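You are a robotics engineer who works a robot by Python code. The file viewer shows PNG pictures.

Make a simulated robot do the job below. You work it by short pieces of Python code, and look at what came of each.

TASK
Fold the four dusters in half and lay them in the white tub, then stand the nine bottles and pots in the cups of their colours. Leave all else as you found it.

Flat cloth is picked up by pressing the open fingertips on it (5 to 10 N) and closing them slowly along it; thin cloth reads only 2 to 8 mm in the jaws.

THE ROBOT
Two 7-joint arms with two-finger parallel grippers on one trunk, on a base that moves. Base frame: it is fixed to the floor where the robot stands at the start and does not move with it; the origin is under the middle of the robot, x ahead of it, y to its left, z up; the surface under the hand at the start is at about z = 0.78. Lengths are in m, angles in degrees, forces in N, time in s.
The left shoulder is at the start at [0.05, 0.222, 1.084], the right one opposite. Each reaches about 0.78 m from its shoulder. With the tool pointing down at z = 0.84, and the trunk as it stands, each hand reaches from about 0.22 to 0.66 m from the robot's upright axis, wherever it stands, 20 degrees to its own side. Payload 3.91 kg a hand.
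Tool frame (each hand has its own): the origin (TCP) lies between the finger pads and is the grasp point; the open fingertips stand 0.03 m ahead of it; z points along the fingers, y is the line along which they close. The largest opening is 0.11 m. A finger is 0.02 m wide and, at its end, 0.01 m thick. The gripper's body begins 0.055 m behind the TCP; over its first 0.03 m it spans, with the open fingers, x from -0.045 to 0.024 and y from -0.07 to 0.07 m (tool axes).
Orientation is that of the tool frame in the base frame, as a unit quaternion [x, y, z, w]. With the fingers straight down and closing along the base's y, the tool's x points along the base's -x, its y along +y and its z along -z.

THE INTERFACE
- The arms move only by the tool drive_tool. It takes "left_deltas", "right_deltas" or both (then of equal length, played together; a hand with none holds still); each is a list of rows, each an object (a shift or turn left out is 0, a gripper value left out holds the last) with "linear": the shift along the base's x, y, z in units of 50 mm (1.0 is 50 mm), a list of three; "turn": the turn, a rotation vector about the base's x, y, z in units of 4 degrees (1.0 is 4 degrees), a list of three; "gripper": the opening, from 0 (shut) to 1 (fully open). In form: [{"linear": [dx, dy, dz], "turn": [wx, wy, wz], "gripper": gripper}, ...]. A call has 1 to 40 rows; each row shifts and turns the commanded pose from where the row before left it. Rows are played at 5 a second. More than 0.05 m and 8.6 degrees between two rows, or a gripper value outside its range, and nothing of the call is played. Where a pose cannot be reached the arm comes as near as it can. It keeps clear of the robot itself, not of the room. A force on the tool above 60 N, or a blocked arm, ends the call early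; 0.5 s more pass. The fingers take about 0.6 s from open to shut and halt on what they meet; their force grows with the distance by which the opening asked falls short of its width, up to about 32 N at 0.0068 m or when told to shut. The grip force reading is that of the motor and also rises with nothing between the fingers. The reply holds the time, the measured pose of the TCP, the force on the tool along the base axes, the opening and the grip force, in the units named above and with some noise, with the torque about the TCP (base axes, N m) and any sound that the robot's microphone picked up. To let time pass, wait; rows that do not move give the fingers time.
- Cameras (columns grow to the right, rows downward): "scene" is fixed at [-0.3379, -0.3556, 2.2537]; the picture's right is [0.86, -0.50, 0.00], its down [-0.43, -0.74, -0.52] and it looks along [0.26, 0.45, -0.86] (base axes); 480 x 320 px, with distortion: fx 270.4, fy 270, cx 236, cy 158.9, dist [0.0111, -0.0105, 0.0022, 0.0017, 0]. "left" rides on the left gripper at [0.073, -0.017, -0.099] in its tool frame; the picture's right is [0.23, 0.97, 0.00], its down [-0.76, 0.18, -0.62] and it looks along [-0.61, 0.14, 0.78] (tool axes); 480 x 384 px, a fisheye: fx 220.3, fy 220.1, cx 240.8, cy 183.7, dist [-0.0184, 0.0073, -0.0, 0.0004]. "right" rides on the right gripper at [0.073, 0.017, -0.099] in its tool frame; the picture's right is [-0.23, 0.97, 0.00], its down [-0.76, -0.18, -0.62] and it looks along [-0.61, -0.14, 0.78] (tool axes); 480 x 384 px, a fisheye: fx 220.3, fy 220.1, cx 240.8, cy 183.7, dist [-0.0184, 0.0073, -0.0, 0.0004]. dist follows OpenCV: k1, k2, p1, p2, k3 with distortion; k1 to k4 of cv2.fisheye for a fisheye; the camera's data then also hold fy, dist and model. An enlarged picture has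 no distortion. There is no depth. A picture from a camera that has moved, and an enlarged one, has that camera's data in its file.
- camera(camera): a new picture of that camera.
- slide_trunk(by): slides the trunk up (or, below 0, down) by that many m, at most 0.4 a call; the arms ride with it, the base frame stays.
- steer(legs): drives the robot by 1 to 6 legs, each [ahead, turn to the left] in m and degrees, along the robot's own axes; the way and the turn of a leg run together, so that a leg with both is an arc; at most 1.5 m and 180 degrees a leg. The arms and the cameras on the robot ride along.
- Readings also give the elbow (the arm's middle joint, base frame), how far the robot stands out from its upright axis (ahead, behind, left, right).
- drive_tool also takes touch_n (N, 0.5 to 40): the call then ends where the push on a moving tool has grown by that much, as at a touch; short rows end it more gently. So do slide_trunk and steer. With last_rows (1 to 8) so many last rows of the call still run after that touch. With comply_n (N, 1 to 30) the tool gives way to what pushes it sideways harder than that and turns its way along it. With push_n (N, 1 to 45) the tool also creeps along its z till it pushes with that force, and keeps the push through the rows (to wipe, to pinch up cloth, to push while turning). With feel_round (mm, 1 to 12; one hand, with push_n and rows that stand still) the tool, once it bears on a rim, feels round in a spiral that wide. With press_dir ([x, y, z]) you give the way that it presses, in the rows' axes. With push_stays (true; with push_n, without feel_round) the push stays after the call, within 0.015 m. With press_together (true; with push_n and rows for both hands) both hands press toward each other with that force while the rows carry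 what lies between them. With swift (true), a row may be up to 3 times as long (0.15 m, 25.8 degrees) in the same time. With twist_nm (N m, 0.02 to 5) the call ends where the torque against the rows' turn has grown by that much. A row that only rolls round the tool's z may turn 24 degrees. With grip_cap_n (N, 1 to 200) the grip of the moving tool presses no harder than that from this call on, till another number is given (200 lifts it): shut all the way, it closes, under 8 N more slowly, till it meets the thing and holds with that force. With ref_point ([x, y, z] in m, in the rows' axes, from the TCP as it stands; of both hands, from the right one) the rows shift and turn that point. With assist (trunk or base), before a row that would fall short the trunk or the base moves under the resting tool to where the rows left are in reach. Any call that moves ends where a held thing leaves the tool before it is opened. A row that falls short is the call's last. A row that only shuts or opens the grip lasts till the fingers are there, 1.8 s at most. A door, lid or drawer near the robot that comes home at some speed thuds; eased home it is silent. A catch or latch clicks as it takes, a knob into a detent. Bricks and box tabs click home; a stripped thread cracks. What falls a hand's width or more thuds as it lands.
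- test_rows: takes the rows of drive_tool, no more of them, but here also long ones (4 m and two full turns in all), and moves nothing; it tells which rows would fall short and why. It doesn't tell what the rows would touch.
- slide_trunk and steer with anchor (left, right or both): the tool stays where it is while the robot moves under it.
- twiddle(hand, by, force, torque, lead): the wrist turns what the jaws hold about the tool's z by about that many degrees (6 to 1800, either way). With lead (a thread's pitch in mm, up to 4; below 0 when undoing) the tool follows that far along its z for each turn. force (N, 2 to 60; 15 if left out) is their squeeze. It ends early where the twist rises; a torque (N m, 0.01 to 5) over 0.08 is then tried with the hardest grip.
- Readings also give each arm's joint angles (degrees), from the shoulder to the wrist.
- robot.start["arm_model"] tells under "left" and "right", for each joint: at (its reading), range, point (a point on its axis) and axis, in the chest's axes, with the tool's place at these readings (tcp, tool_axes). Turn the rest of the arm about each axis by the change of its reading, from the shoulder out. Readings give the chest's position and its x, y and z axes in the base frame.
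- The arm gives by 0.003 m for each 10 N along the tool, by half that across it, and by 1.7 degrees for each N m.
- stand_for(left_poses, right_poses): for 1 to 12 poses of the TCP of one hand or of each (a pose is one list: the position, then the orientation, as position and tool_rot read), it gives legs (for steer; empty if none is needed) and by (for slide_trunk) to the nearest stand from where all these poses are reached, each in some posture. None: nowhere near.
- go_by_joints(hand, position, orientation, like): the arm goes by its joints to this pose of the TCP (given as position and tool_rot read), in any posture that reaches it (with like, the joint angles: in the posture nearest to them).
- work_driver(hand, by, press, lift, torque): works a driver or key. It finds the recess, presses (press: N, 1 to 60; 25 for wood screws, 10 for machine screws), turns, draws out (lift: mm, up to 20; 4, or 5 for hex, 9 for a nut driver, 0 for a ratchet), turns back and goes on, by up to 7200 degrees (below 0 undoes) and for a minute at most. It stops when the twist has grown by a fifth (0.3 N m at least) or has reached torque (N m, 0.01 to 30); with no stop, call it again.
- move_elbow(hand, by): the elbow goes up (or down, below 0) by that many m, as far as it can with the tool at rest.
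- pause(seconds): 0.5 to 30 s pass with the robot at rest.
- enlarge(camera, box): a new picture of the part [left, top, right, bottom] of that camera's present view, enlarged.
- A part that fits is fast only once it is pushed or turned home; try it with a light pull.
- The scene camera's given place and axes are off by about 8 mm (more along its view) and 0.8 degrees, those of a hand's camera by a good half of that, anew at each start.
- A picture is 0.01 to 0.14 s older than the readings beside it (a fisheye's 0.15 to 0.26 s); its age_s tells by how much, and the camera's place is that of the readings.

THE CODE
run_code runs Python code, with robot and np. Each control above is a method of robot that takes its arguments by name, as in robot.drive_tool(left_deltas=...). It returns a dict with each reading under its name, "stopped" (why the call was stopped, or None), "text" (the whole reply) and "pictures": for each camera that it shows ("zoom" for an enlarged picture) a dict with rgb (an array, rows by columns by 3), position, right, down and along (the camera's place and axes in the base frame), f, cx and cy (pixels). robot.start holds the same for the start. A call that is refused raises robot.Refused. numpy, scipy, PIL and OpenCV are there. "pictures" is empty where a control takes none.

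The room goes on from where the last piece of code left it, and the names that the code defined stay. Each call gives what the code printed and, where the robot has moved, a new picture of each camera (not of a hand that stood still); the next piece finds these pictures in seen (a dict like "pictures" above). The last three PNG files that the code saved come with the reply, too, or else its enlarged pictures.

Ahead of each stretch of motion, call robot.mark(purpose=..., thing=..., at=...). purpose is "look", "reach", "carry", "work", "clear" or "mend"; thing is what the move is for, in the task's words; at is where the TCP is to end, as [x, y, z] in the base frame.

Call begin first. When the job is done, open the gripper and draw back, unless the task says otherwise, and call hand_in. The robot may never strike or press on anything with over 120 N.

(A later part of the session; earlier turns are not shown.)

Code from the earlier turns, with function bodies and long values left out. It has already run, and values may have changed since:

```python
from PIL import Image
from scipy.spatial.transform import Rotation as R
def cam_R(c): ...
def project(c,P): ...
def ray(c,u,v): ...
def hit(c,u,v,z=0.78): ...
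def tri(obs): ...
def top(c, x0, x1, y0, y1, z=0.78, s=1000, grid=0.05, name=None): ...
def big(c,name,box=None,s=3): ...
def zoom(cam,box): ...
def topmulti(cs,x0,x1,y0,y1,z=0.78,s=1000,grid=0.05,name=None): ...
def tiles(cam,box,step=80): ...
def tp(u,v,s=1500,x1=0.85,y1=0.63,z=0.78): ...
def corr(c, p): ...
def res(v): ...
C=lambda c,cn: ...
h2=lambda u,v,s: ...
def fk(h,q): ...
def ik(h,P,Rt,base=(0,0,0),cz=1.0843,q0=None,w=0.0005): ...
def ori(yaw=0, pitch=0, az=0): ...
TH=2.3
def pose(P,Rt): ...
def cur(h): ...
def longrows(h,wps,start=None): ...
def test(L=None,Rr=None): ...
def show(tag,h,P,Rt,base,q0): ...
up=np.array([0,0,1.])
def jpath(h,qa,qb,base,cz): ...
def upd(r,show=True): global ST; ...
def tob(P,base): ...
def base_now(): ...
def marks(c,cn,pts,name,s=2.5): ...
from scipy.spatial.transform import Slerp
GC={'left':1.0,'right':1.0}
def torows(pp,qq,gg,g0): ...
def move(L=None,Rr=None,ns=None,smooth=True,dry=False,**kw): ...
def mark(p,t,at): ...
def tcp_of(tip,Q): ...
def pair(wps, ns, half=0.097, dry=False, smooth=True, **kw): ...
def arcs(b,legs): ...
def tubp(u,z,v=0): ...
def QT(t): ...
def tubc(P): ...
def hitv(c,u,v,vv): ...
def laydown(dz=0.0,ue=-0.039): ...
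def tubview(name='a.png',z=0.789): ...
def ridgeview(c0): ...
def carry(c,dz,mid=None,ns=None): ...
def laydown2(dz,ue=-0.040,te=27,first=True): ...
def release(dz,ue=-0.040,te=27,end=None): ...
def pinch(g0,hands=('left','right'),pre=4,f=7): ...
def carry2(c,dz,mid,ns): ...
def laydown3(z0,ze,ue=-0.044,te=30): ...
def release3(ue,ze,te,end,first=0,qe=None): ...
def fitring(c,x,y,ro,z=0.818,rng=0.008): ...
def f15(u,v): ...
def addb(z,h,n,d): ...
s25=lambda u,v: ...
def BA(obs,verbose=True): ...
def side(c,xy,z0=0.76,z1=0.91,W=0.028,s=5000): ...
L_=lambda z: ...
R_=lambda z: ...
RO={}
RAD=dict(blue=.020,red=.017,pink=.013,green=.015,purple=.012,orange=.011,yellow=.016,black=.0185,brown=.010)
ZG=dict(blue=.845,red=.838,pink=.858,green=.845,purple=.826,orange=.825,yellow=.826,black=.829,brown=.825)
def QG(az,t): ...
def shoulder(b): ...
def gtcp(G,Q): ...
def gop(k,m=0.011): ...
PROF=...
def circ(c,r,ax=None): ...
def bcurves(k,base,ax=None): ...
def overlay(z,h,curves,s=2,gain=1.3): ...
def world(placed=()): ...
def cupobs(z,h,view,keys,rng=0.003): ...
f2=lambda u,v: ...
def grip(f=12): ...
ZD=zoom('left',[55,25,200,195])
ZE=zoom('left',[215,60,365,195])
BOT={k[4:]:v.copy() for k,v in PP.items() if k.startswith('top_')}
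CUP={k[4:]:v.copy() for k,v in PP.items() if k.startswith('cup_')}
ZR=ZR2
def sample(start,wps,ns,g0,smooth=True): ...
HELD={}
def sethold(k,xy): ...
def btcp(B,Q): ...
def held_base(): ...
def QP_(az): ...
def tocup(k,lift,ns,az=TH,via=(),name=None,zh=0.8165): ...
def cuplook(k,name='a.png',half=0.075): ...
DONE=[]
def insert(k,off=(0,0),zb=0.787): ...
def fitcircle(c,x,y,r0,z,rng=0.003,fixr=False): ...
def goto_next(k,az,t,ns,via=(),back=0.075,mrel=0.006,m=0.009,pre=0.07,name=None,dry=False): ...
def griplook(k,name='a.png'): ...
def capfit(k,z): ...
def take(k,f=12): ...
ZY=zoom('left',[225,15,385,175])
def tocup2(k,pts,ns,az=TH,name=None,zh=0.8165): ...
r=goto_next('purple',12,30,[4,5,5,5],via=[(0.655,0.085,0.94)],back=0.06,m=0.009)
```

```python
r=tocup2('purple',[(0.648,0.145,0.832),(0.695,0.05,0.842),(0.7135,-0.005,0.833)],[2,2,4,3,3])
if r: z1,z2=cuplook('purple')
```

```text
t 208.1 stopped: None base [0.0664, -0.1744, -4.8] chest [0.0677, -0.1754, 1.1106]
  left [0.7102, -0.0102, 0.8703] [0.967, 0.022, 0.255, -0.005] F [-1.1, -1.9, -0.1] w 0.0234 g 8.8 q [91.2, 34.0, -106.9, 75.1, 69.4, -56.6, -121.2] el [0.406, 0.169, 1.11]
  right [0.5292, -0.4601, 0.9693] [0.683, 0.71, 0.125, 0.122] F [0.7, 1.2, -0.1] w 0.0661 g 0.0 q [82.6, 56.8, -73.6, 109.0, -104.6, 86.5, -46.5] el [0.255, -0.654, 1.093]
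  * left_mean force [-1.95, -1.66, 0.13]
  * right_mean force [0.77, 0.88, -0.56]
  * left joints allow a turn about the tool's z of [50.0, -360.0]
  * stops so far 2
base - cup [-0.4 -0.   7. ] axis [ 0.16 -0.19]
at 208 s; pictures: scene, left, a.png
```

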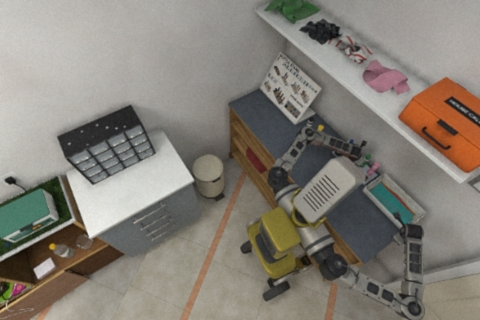

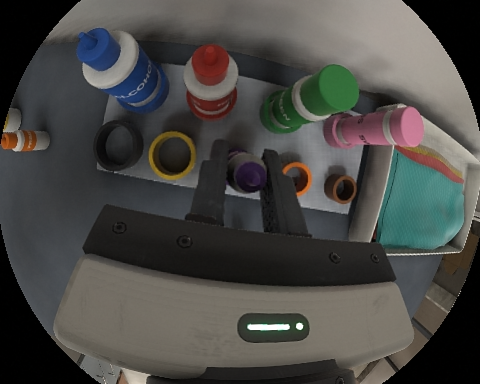

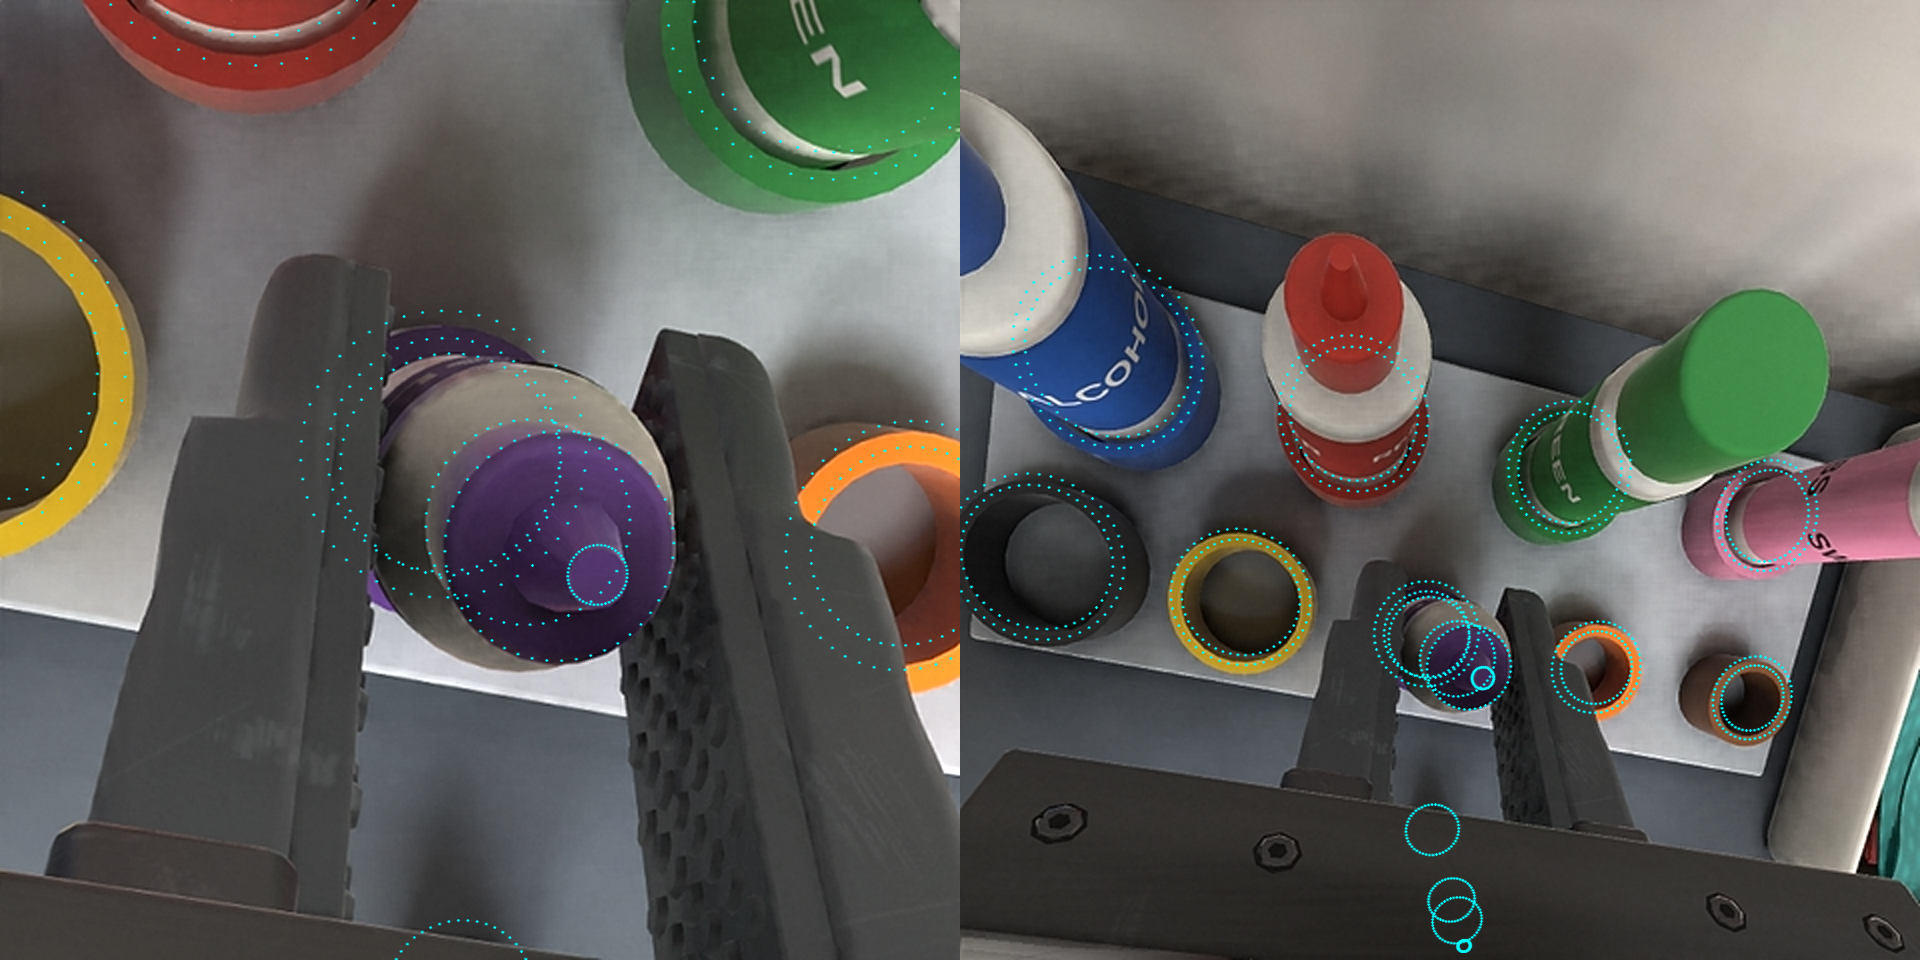

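```python
def cupoffset(keys):
    c=C(robot.camera(camera='left')['pictures']['left'],'left'); out=[]
    for k in keys:
        uv=project(c,circ(CUP[k],RO[k]+0.006)); lo=np.maximum(uv.min(0),0); hi=np.minimum(uv.max(0),[480,384])
        zz=zoom('left',[lo[0],lo[1],hi[0],hi[1]]); x,y,ro,q=fitring(C(zz,'left'),CUP[k][0],CUP[k][1],RO[k],z=ZR,rng=0.003)
        o=(np.array([x,y])-CUP[k][:2])*1e3; out.append(o); print(k,np.round(o,1),'dr %.1f'%((ro-RO[k])*1e3))
    return np.array(out)
o1=cupoffset(['yellow','brown','black'])
r=upd(robot.pause(seconds=0.5),False)
o2=cupoffset(['yellow','brown','black']); B,ax=held_base(); print(np.round((B-CUP['purple'])*1e3,1))
```

```text
yellow [-2.  -0.5] dr 0.4
brown [-2.2  0. ] dr 0.1
black [-2.1 -0.7] dr -0.0
yellow [-1.3 -0.1] dr 0.5
brown [-1.4 -0. ] dr 0.2
black [-1.5 -0.1] dr -0.0
[-0.3  0.1  7.4]
at 209 s; pictures: scene, 404_zoom.png, 405_zoom.png, 406_zoom.png
```

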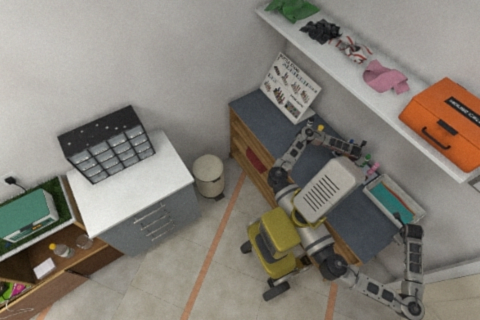

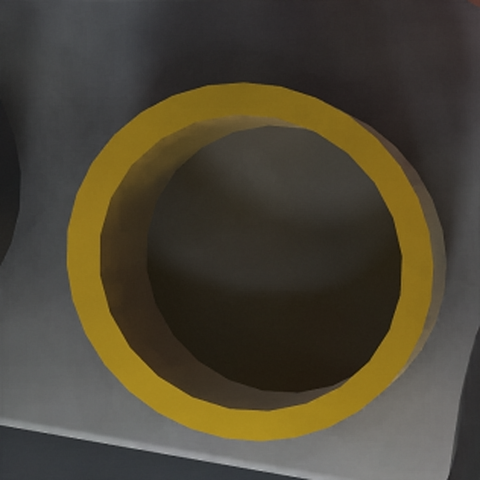

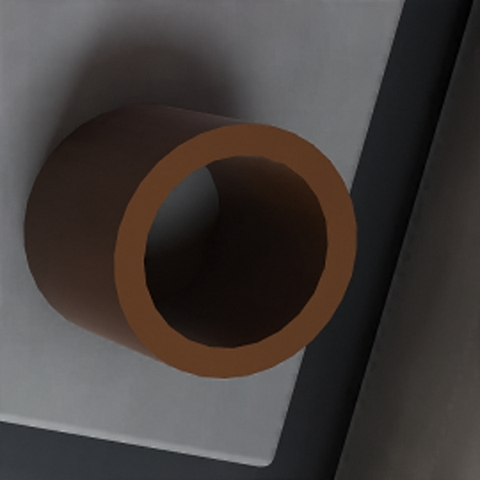

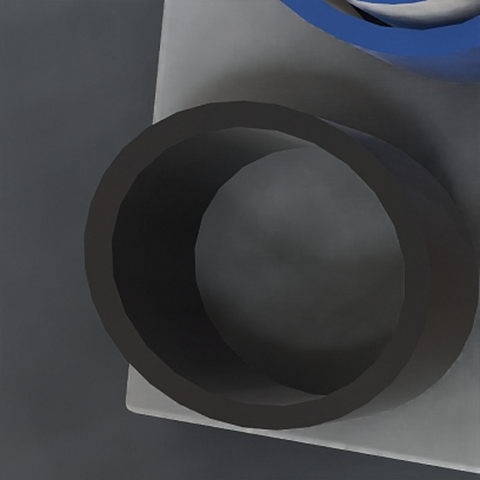

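```python
RO['yellow']+=0.0004
r,B=insert('purple',(-1.4,-0.1),zb=0.7885)
z1,z2=cuplook('purple')
```

```text
t 210.3 stopped: None base [0.0664, -0.1744, -4.8] chest [0.067, -0.1755, 1.1108]
  left [0.7092, -0.0105, 0.845] [0.966, 0.023, 0.257, -0.005] F [-3.2, -0.5, 3.8] w 0.0234 g 9.4 q [88.3, 33.2, -107.3, 73.7, 67.0, -54.1, -119.8] el [0.408, 0.166, 1.097]
  right [0.5287, -0.4601, 0.9699] [0.683, 0.709, 0.126, 0.122] F [1.0, 0.9, -0.4] w 0.0661 g 0.0 q [82.6, 56.8, -73.6, 109.0, -104.6, 86.5, -46.5] el [0.255, -0.654, 1.093]
  * left joints allow a turn about the tool's z of [50.0, -360.0]
  * stops so far 2
base now [ 0.714 -0.011  0.791] off cup [-1.2 -0.3]
base - cup [ -1.2  -0.3 -18.3] axis [-0.09 -0.17]
at 210 s; pictures: scene, left, a.png
```

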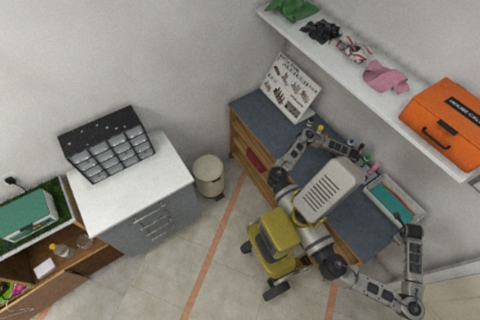

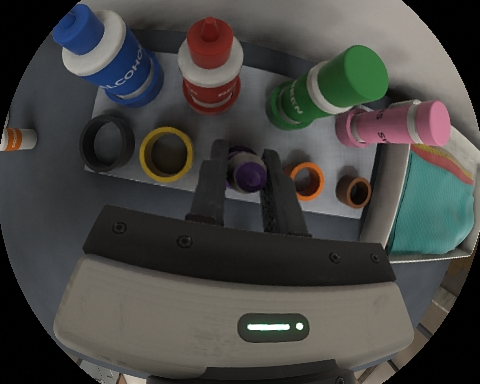

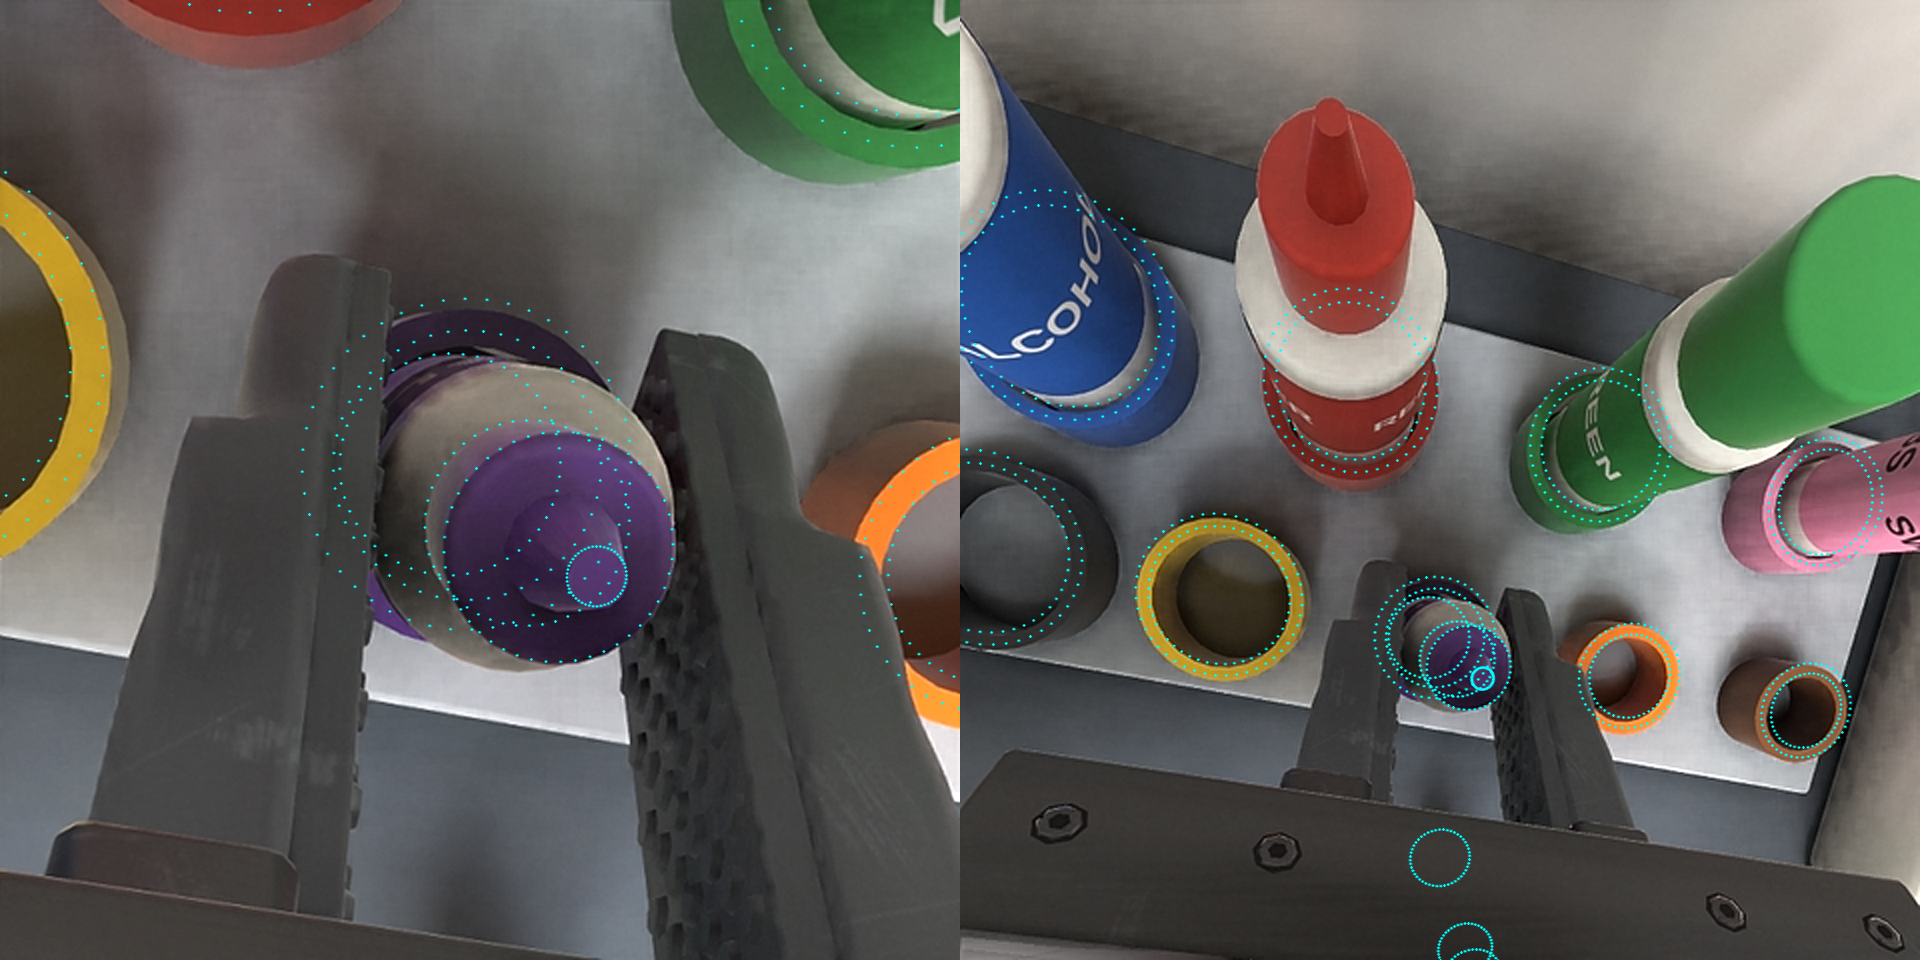

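```python
def insert(k,off=(0,0),zb=0.7888):
    global UNLOAD
    B,ax=held_base(); T=np.r_[CUP[k][:2]+np.array(off)/1000,0]; d=T-B; d[2]=0; dz=B[2]-zb
    rows=[{'linear':[float(x) for x in (d-0.003*up)/0.05]}]+[{'linear':[0,0,float(-(dz-0.003)/6/0.05)]} for _ in range(6)]
    r=upd(robot.drive_tool(left_deltas=rows,touch_n=5)); B,ax=held_base()
    UNLOAD=0.0 if r['stopped'] else float(np.clip(B[2]-zb-0.0004,0,0.003))
    print('base now',np.round(B,4),'off cup',np.round((B-CUP[k])[:2]*1000,1)); return r,B
UNLOAD=0.0025
def letgo(mrel=0.006,back=0.075):
    pl,ql=cur('left'); kk=HELD['k']; g1=gop(kk,mrel)
    mark('clear',kk+(' pot' if kk in ('yellow','black') else ' bottle'),pl-back*ql.apply([0,0,1]))
    rows=([{'linear':[0,0,UNLOAD/0.05]}] if UNLOAD>0.0005 else [])+[{'gripper':g1}]
    upd(robot.drive_tool(left_deltas=rows),False); GC['left']=g1
def goto_next(k,az,t,ns,via=(),back=0.075,mrel=0.006,m=0.009,pre=0.07,dry=False):
    G=np.r_[BOT[k][:2],ZG[k]]; Q=QG(az,t); zt=Q.apply([0,0,1])
    def wp():
        pl,ql=cur('left'); z0=ql.apply([0,0,1]); S=Slerp([0,1],R.concatenate([ql,Q]))
        return [(pl-back*z0,ql)]+[(gtcp(v,S([(i+1)/(len(via)+1)])[0]),S([(i+1)/(len(via)+1)])[0]) for i,v in enumerate(via)]+[(gtcp(G-pre*zt,Q),Q,gop(k,m)),(gtcp(G,Q),Q),(gtcp(G,Q),Q)]
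    if dry: return move(wp(),ns=list(ns)+[1],dry=True)
    sample_=sample(cur('left'),wp(),list(ns)+[1],GC['left']); torows(*sample_,GC['left'])
    letgo(mrel,back); mark('reach',k+(' pot' if k in ('yellow','black') else ' bottle'),gtcp(G,Q))
    return move(wp(),ns=list(ns)+[1])
def griplook(k):
    c=C(robot.camera(camera='left')['pictures']['left'],'left')
    u,v=project(c,[BOT[k][0],BOT[k][1],0.78+PROF[k][2][0]]); return zoom('left',[u-62,v-62,u+62,v+62])
DONE.append('purple')
r=goto_next('yellow',24,32,[4,5,5,5],via=[(0.662,0.14,0.922)],m=0.008)
if r: za,zb=take('yellow',12)
```

```text
t 215.3 stopped: None base [0.0664, -0.1744, -4.8] chest [0.0676, -0.1754, 1.1079]
  left [0.7082, 0.2951, 0.8403] [0.94, 0.2, 0.271, -0.057] F [-4.6, -2.9, -1.2] w 0.0492 g 0.1 q [86.7, 55.1, -108.8, 56.4, 79.4, -44.3, -139.4] el [0.341, 0.258, 1.091]
  right [0.5292, -0.4601, 0.9695] [0.683, 0.709, 0.126, 0.122] F [0.1, 1.6, -0.6] w 0.0661 g 0.1 q [82.9, 56.7, -73.4, 109.0, -104.3, 86.8, -46.6] el [0.255, -0.654, 1.091]
  * left joints allow a turn about the tool's z of [30.0, -310.0]
  * stops so far 2
yellow cap off model 0.2 1.2 r 16.7 (16.8)
t 217.2 stopped: None base [0.0664, -0.1744, -4.8] chest [0.0676, -0.1754, 1.1079]
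  left [0.7084, 0.2948, 0.8403] [0.941, 0.199, 0.268, -0.058] F [-3.1, -0.9, 0.4] w 0.0329 g 9.5 q [86.7, 54.8, -108.8, 56.1, 79.5, -44.8, -139.7] el [0.342, 0.257, 1.091]
  right [0.5292, -0.4601, 0.9696] [0.683, 0.709, 0.126, 0.122] F [0.0, 1.6, -0.5] w 0.0661 g 0.0 q [82.9, 56.7, -73.4, 109.0, -104.3, 86.8, -46.6] el [0.255, -0.654, 1.091]
  * left_mean force [-3.7, -1.72, -0.19]
  * right_mean force [0.05, 1.64, -0.49]
  * left joints allow a turn about the tool's z of [30.0, -310.0]
  * stops so far 2
yellow cap off model 0.2 0.3 r 16.7 (16.8)
in tool [-26.8   0.4  54.7]
at 217 s; pictures: scene, left, a.png
```

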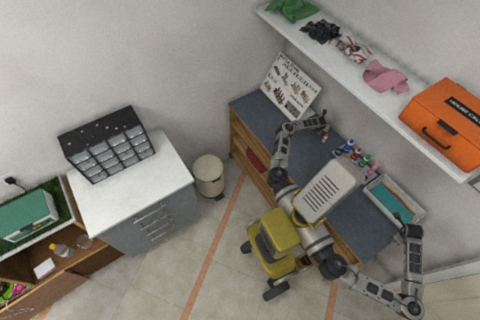

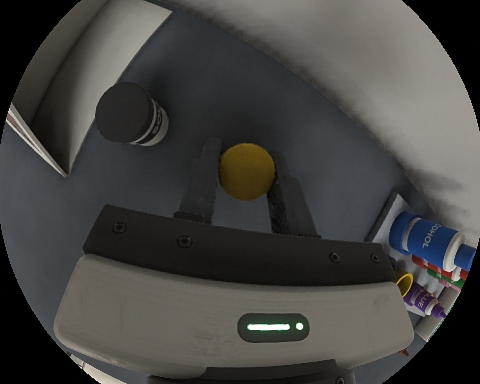

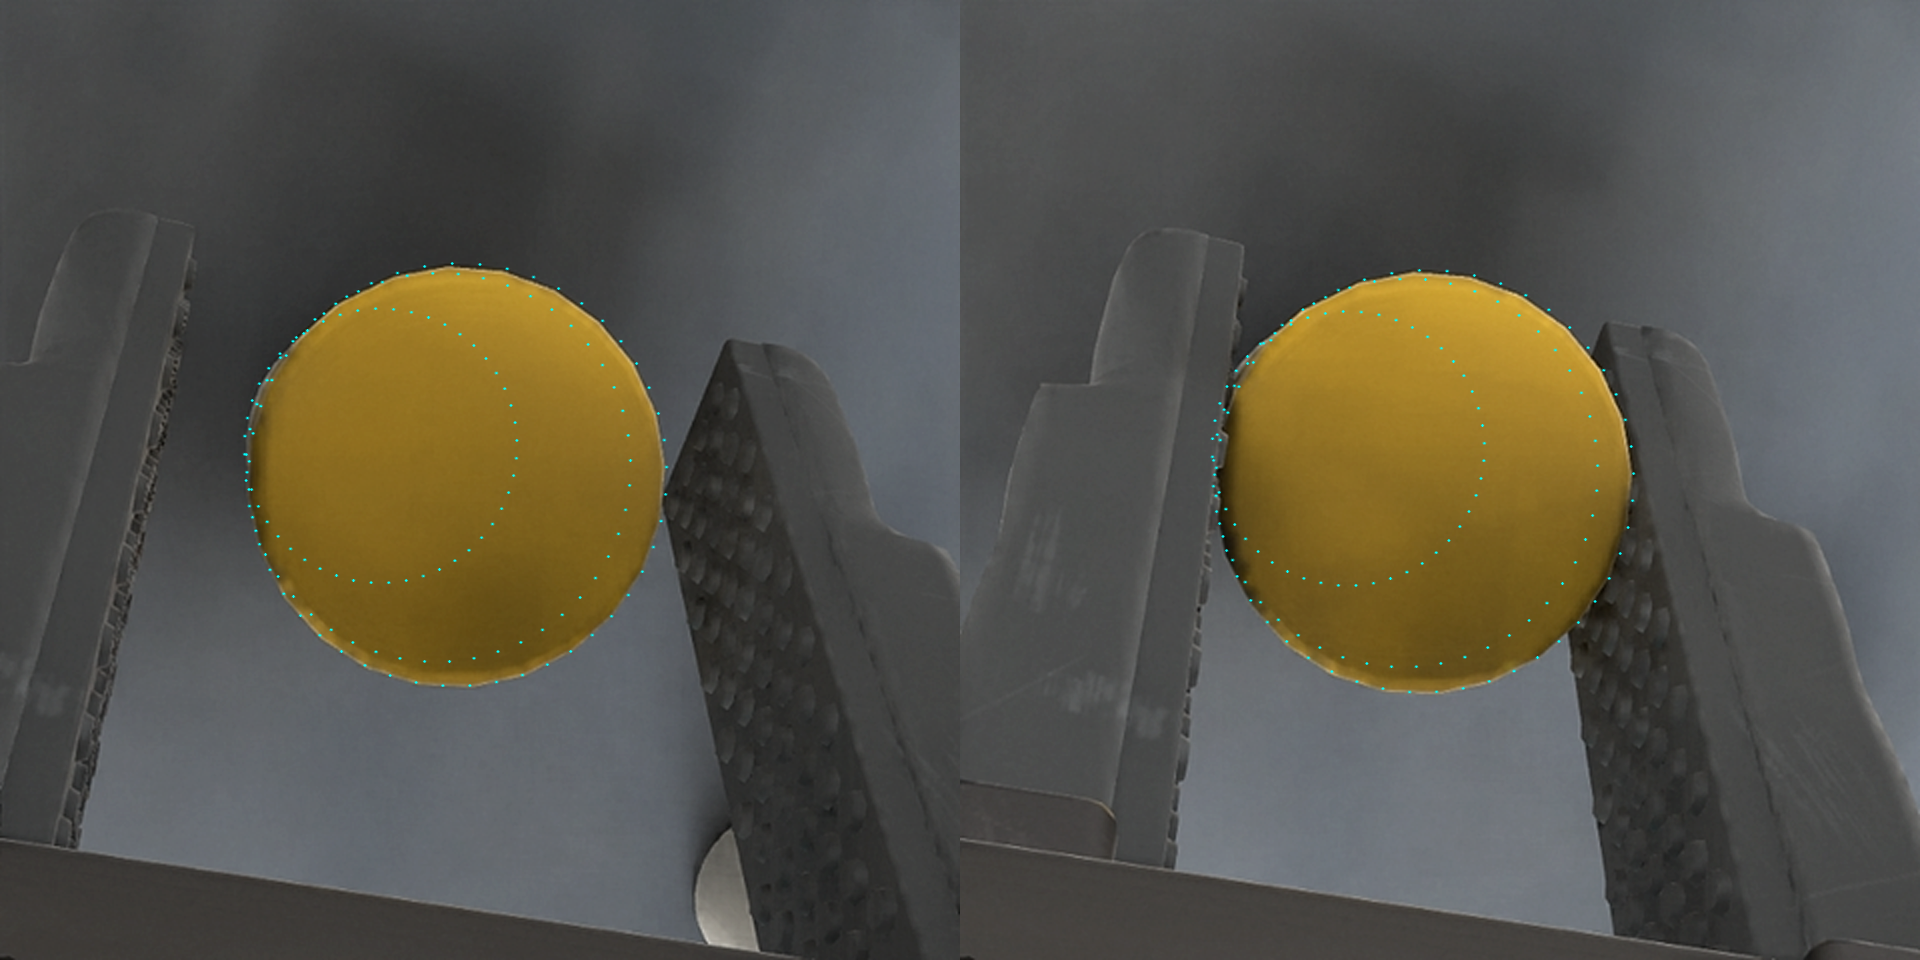

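```python
ZK=zoom('left',[60,70,185,190])
print('black',np.round(np.array(fitcircle(C(ZK,'left'),BOT['black'][0],BOT['black'][1],0.019,0.8405,rng=0.003))*1e3,1),'sign corner',hit(C(ZK,'left'),*project(C(ZK,'left'),hit(C(seen['left'],'left'),66,176,0.781)),0.781))
for k in ('black','yellow','purple','orange','brown'): CUP[k][0]-=0.0009
r=tocup2('yellow',[(0.712,0.288,0.868),(0.706,0.20,0.884),(0.708,0.095,0.864),(0.7115,0.049,0.836)],[2,3,3,3,3,3],name='yellow pot')
if r:
    z1,z2=cuplook('yellow'); o=cupoffset(['black','orange']); z1,z2=cuplook('yellow')
```

```text
black [701.6 381.5  19. ] sign corner [0.615 0.433 0.781]
t 221.2 stopped: None base [0.0664, -0.1744, -4.8] chest [0.0677, -0.1754, 1.1127]
  left [0.7054, 0.0452, 0.877] [0.961, 0.017, 0.276, -0.006] F [-1.1, -1.3, -0.4] w 0.0329 g 9.1 q [92.3, 42.9, -108.2, 80.2, 67.3, -52.9, -124.0] el [0.383, 0.21, 1.116]
  right [0.5292, -0.4601, 0.9695] [0.683, 0.71, 0.125, 0.122] F [-0.3, 1.5, -0.9] w 0.0661 g 0.2 q [82.3, 56.8, -73.6, 109.1, -104.8, 86.3, -46.5] el [0.255, -0.654, 1.094]
  * left_mean force [-1.23, -1.71, -0.17]
  * right_mean force [-0.33, 1.66, -1.05]
  * left joints allow a turn about the tool's z of [50.0, -310.0]
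  * stops so far 2
base - cup [-0.6 -0.6  6.7] axis [-0.23  0.01]
black [-0.8 -0.6] dr -0.0
orange [-0.8 -0.1] dr 0.4
base - cup [-0.6 -0.6  6.7] axis [-0.23  0.01]
at 221 s; pictures: scene, left, a.png
```

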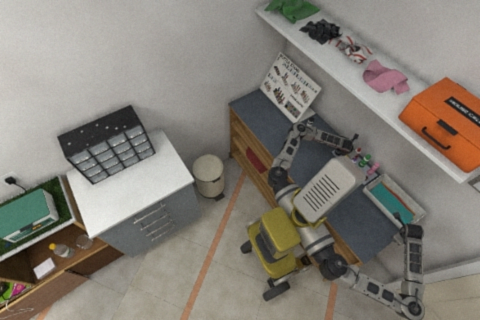

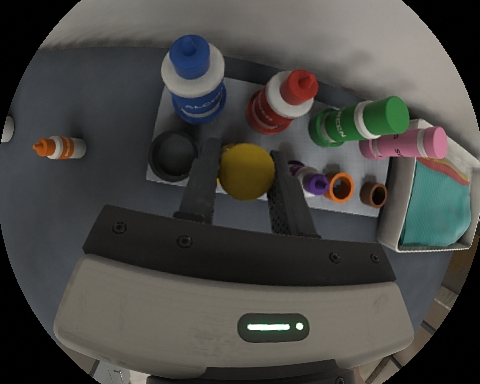

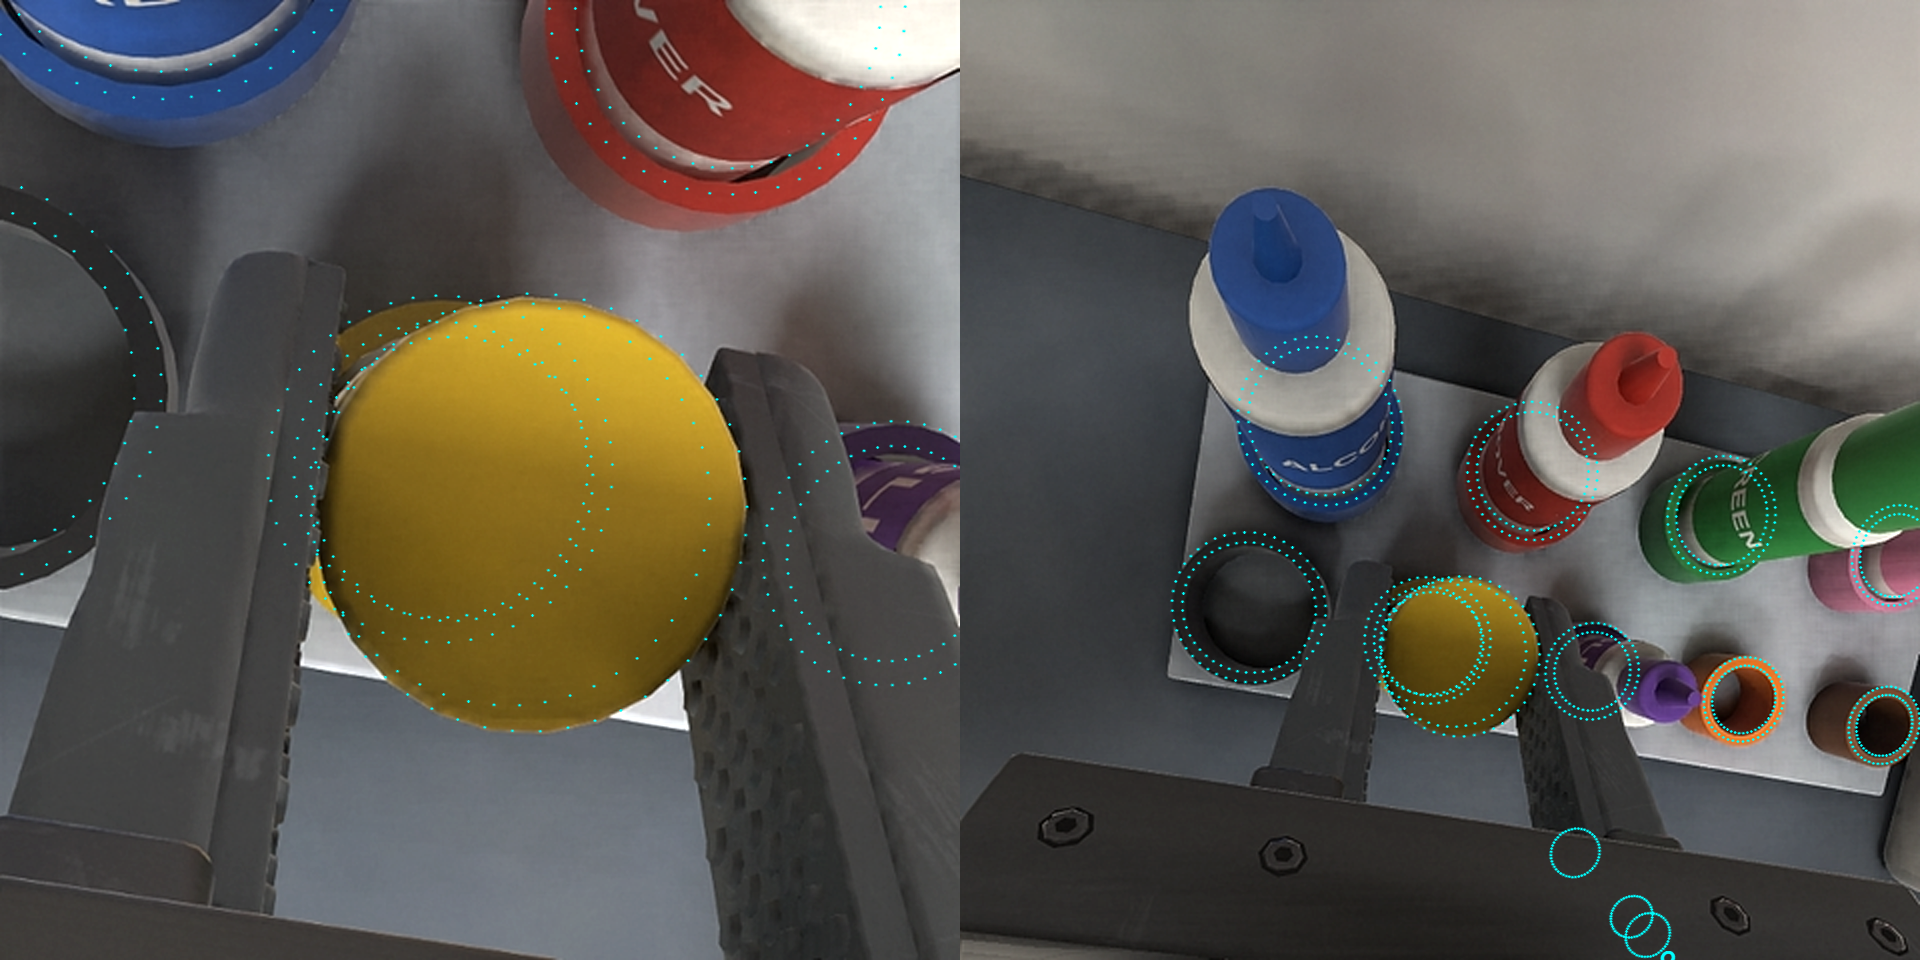

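```python
r,B=insert('yellow',(-0.6,-0.3))
z1,z2=cuplook('yellow')
BOT['black'][:2]=[0.7016,0.3815]
goto_next('black',30,38,[4,5,6,5],via=[(0.655,0.20,0.925)],m=0.007,mrel=0.004,dry=True)
```

```text
t 222.9 stopped: None base [0.0664, -0.1744, -4.8] chest [0.0672, -0.1755, 1.1148]
  left [0.7059, 0.0454, 0.8523] [0.96, 0.018, 0.278, -0.006] F [-3.8, -2.1, 3.7] w 0.0329 g 9.3 q [90.0, 41.8, -110.0, 78.4, 65.4, -49.4, -122.1] el [0.386, 0.205, 1.108]
  right [0.5289, -0.4601, 0.9695] [0.683, 0.709, 0.126, 0.122] F [-0.6, 1.6, -0.9] w 0.0661 g 0.1 q [82.1, 56.8, -73.7, 109.1, -105.0, 86.0, -46.4] el [0.255, -0.654, 1.096]
  * left joints allow a turn about the tool's z of [50.0, -360.0]
  * stops so far 2
base now [0.712 0.045 0.792] off cup [ 0.1 -0.4]
base - cup [  0.1  -0.4 -18. ] axis [-0.48  0.04]
TEST: every row is in reach
at 223 s; pictures: scene, left, a.png
```

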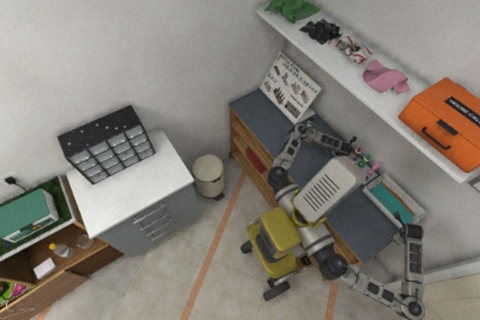

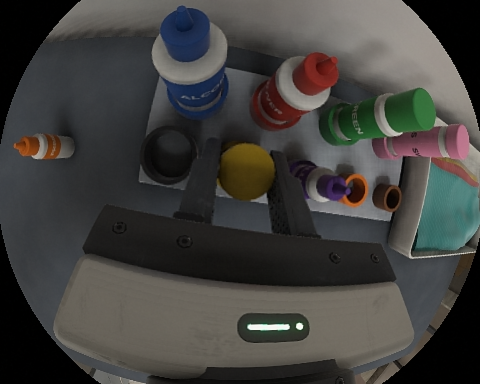

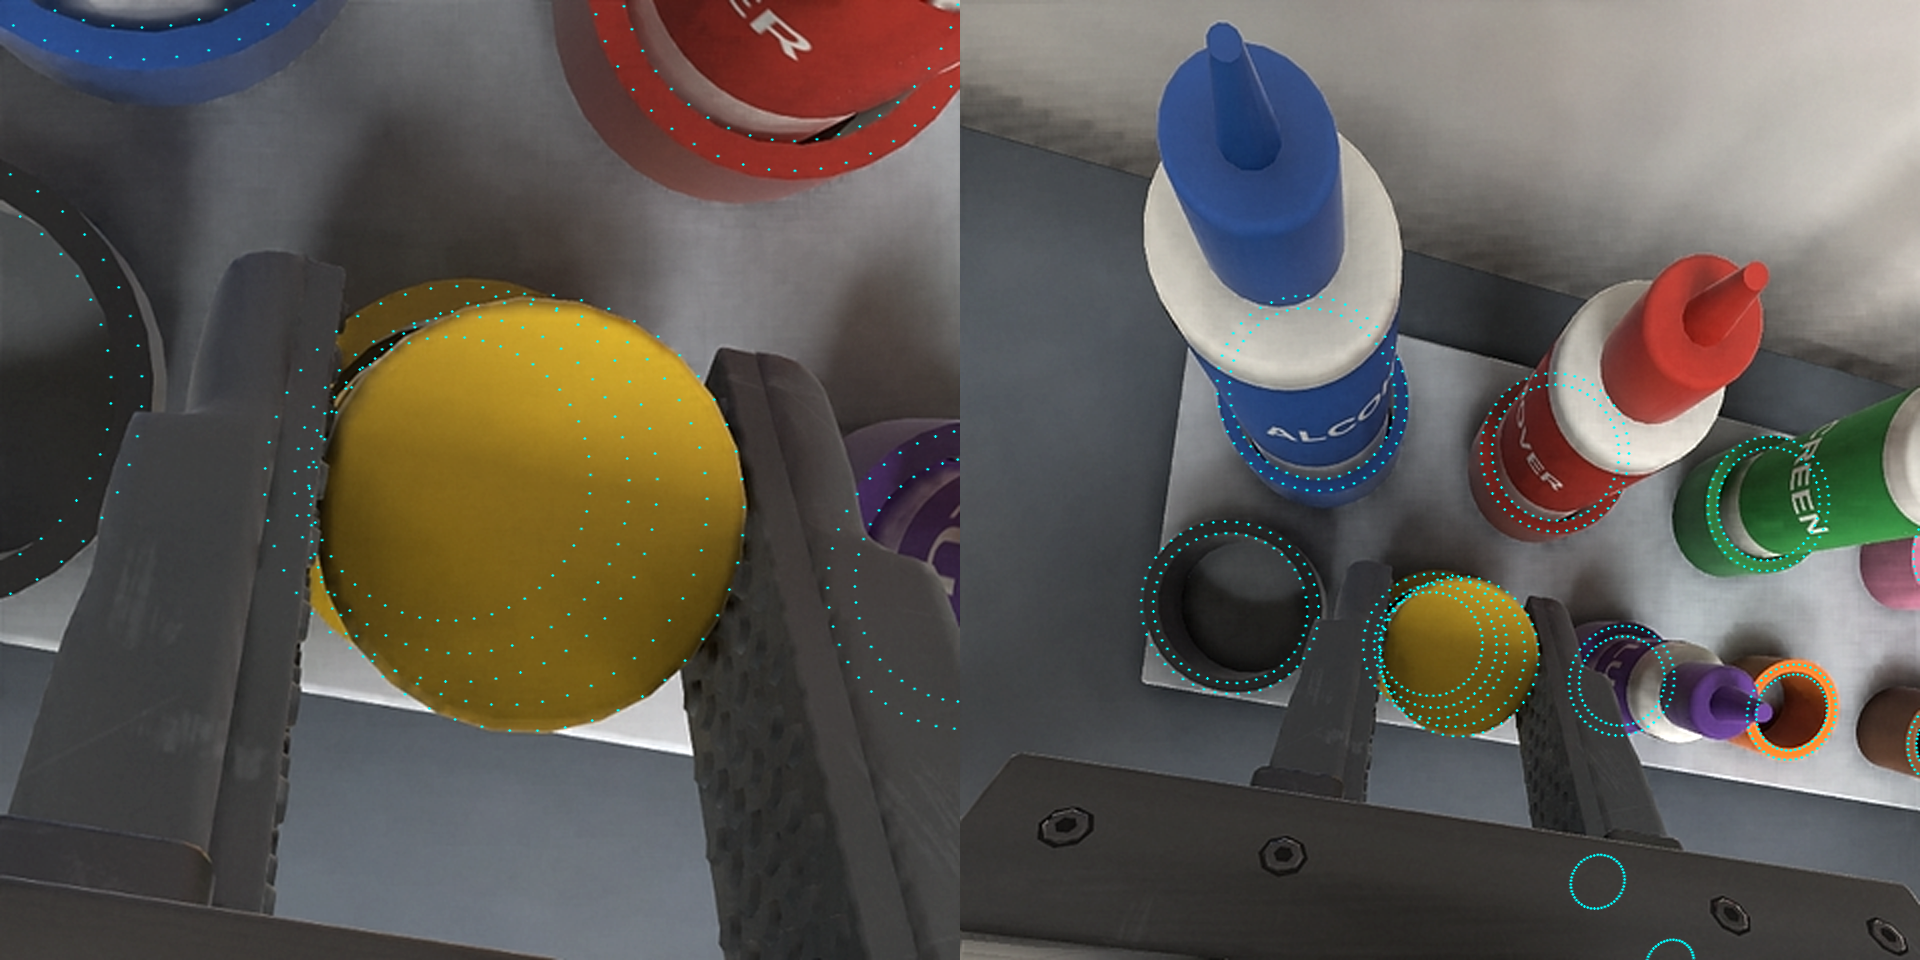

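```python
DONE.append('yellow'); ZG['black']=0.833
r=goto_next('black',30,38,[4,5,6,5],via=[(0.655,0.20,0.925)],m=0.007,mrel=0.004)
if r: za,zb=take('black',12)
```

```text
t 227.9 stopped: None base [0.0664, -0.1744, -4.8] chest [0.0677, -0.1754, 1.1147]
  left [0.6946, 0.3775, 0.842] [0.914, 0.244, 0.313, -0.084] F [-4.8, -3.7, -0.2] w 0.0519 g 0.1 q [83.9, 58.7, -109.7, 49.5, 79.7, -36.4, -140.7] el [0.326, 0.27, 1.09]
  right [0.5293, -0.4601, 0.9695] [0.683, 0.709, 0.126, 0.122] F [-0.7, 0.9, -1.5] w 0.0661 g 0.1 q [82.1, 56.8, -73.7, 109.1, -105.0, 86.0, -46.5] el [0.255, -0.654, 1.096]
  * left joints allow a turn about the tool's z of [30.0, -310.0]
  * stops so far 2
black cap off model 1.3 1.5 r 18.5 (19.0)
t 229.6 stopped: None base [0.0664, -0.1744, -4.8] chest [0.0676, -0.1754, 1.1147]
  left [0.6948, 0.3775, 0.8425] [0.913, 0.245, 0.316, -0.082] F [-4.1, -2.3, -1.3] w 0.038 g 9.4 q [83.9, 58.9, -109.6, 49.7, 79.5, -36.0, -140.5] el [0.326, 0.271, 1.09]
  right [0.5292, -0.4601, 0.9695] [0.683, 0.709, 0.126, 0.122] F [-0.6, 0.8, -1.5] w 0.0661 g 0.1 q [82.1, 56.8, -73.7, 109.1, -105.0, 86.0, -46.5] el [0.255, -0.654, 1.096]
  * left_mean force [-4.12, -2.55, -0.72]
  * right_mean force [-0.72, 0.95, -1.52]
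  * left joints allow a turn about the tool's z of [30.0, -310.0]
  * stops so far 2
black cap off model 0.4 -0.3 r 19.1 (19.0)
in tool [-32.4   0.1  54.4]
at 230 s; pictures: scene, left, a.png
```

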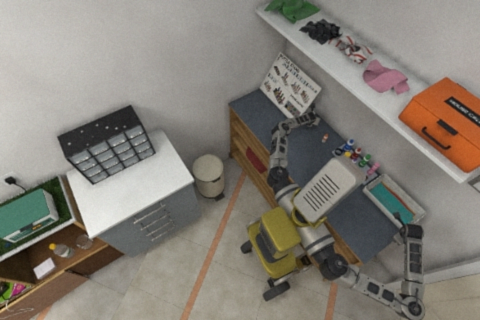

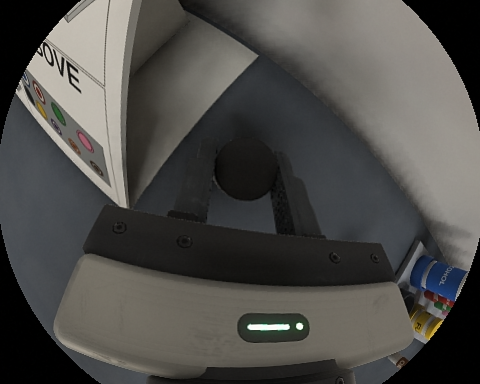

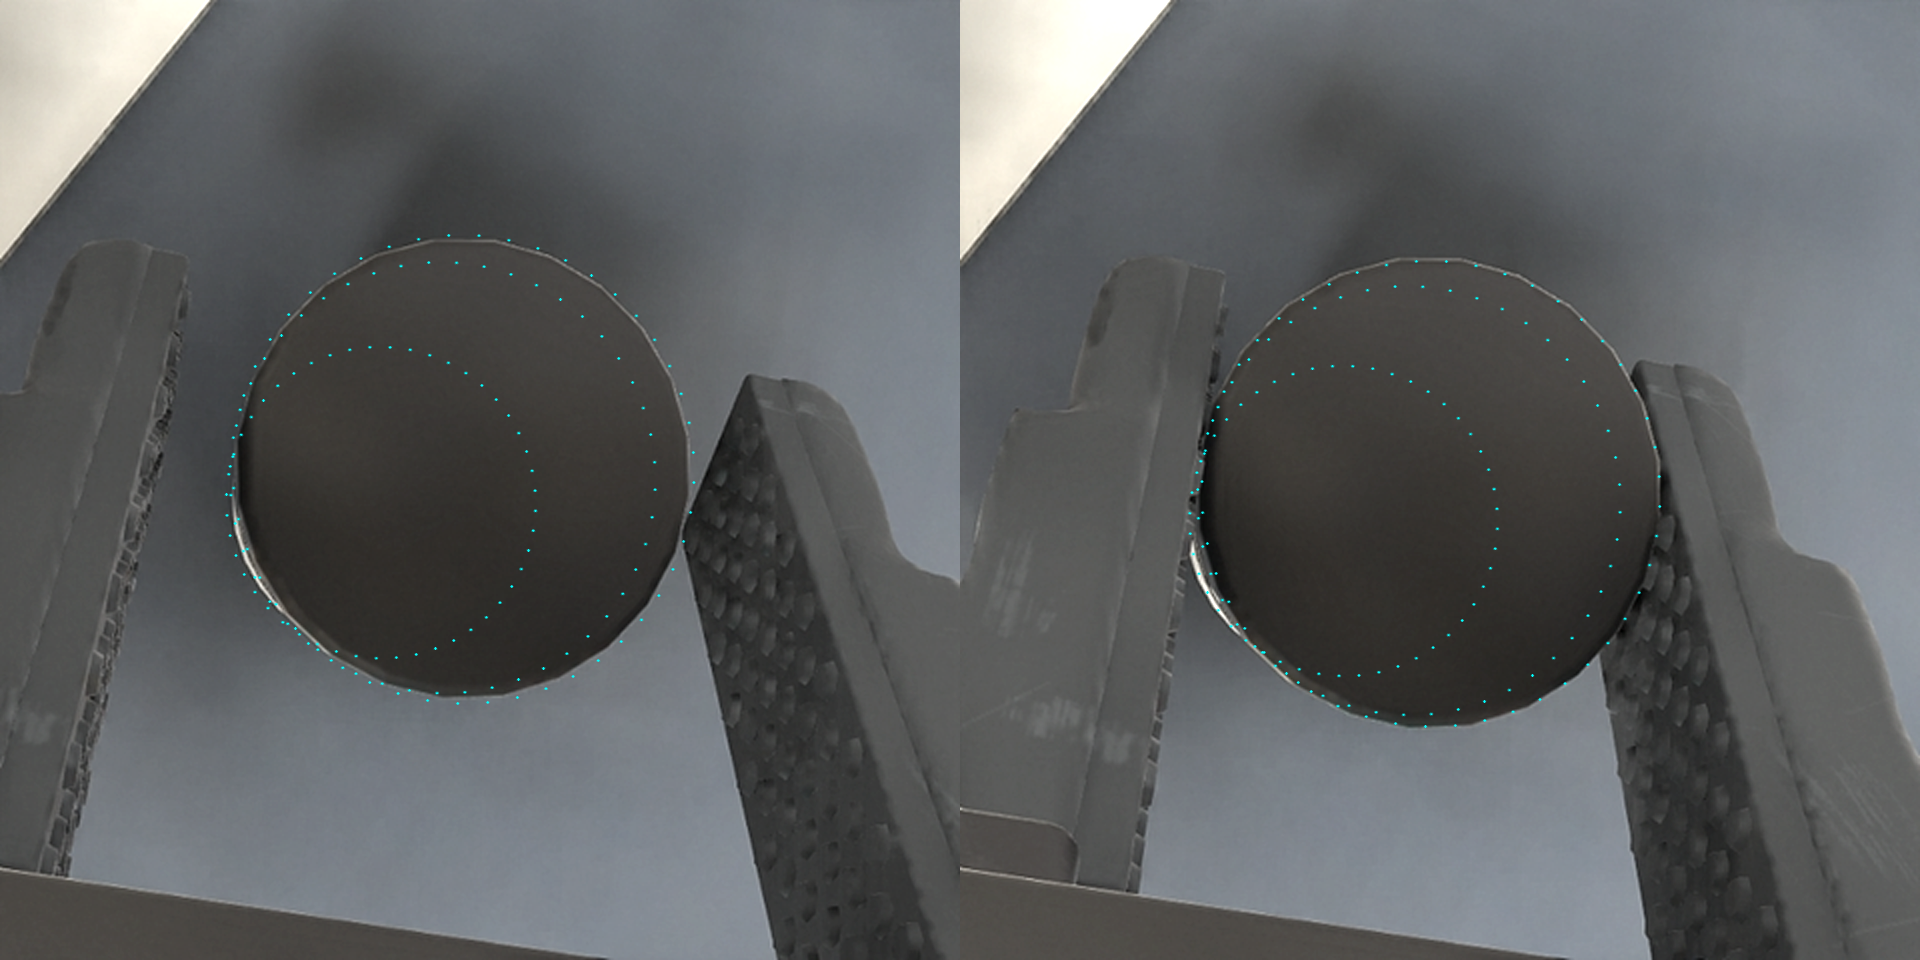

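```python
r=tocup2('black',[(0.698,0.362,0.852),(0.70,0.28,0.882),(0.703,0.185,0.880),(0.7085,0.107,0.842)],[2,3,3,3,4,3],name='black pot')
if r:
    o=cupoffset(['orange']); z1,z2=cuplook('black')
```

```text
t 233.8 stopped: None base [0.0664, -0.1744, -4.8] chest [0.0677, -0.1754, 1.1127]
  left [0.7017, 0.1015, 0.8794] [0.945, 0.021, 0.325, -0.007] F [-2.5, -2.0, -2.5] w 0.0378 g 9.3 q [94.2, 51.6, -112.4, 85.0, 61.0, -45.4, -121.9] el [0.355, 0.245, 1.12]
  right [0.5292, -0.4601, 0.9695] [0.683, 0.71, 0.125, 0.122] F [-0.9, 1.8, -1.5] w 0.0661 g 0.0 q [81.8, 56.7, -73.0, 109.1, -105.0, 86.6, -46.6] el [0.255, -0.654, 1.093]
  * left_mean force [-2.66, -1.61, -2.1]
  * right_mean force [-0.91, 1.63, -1.46]
  * left joints allow a turn about the tool's z of [60.0, -360.0]
  * stops so far 2
orange [-0.6 -0.5] dr 0.4
base - cup [-0.4 -0.1  6.8] axis [ 0.16 -0.26]
at 234 s; pictures: scene, left, a.png
```

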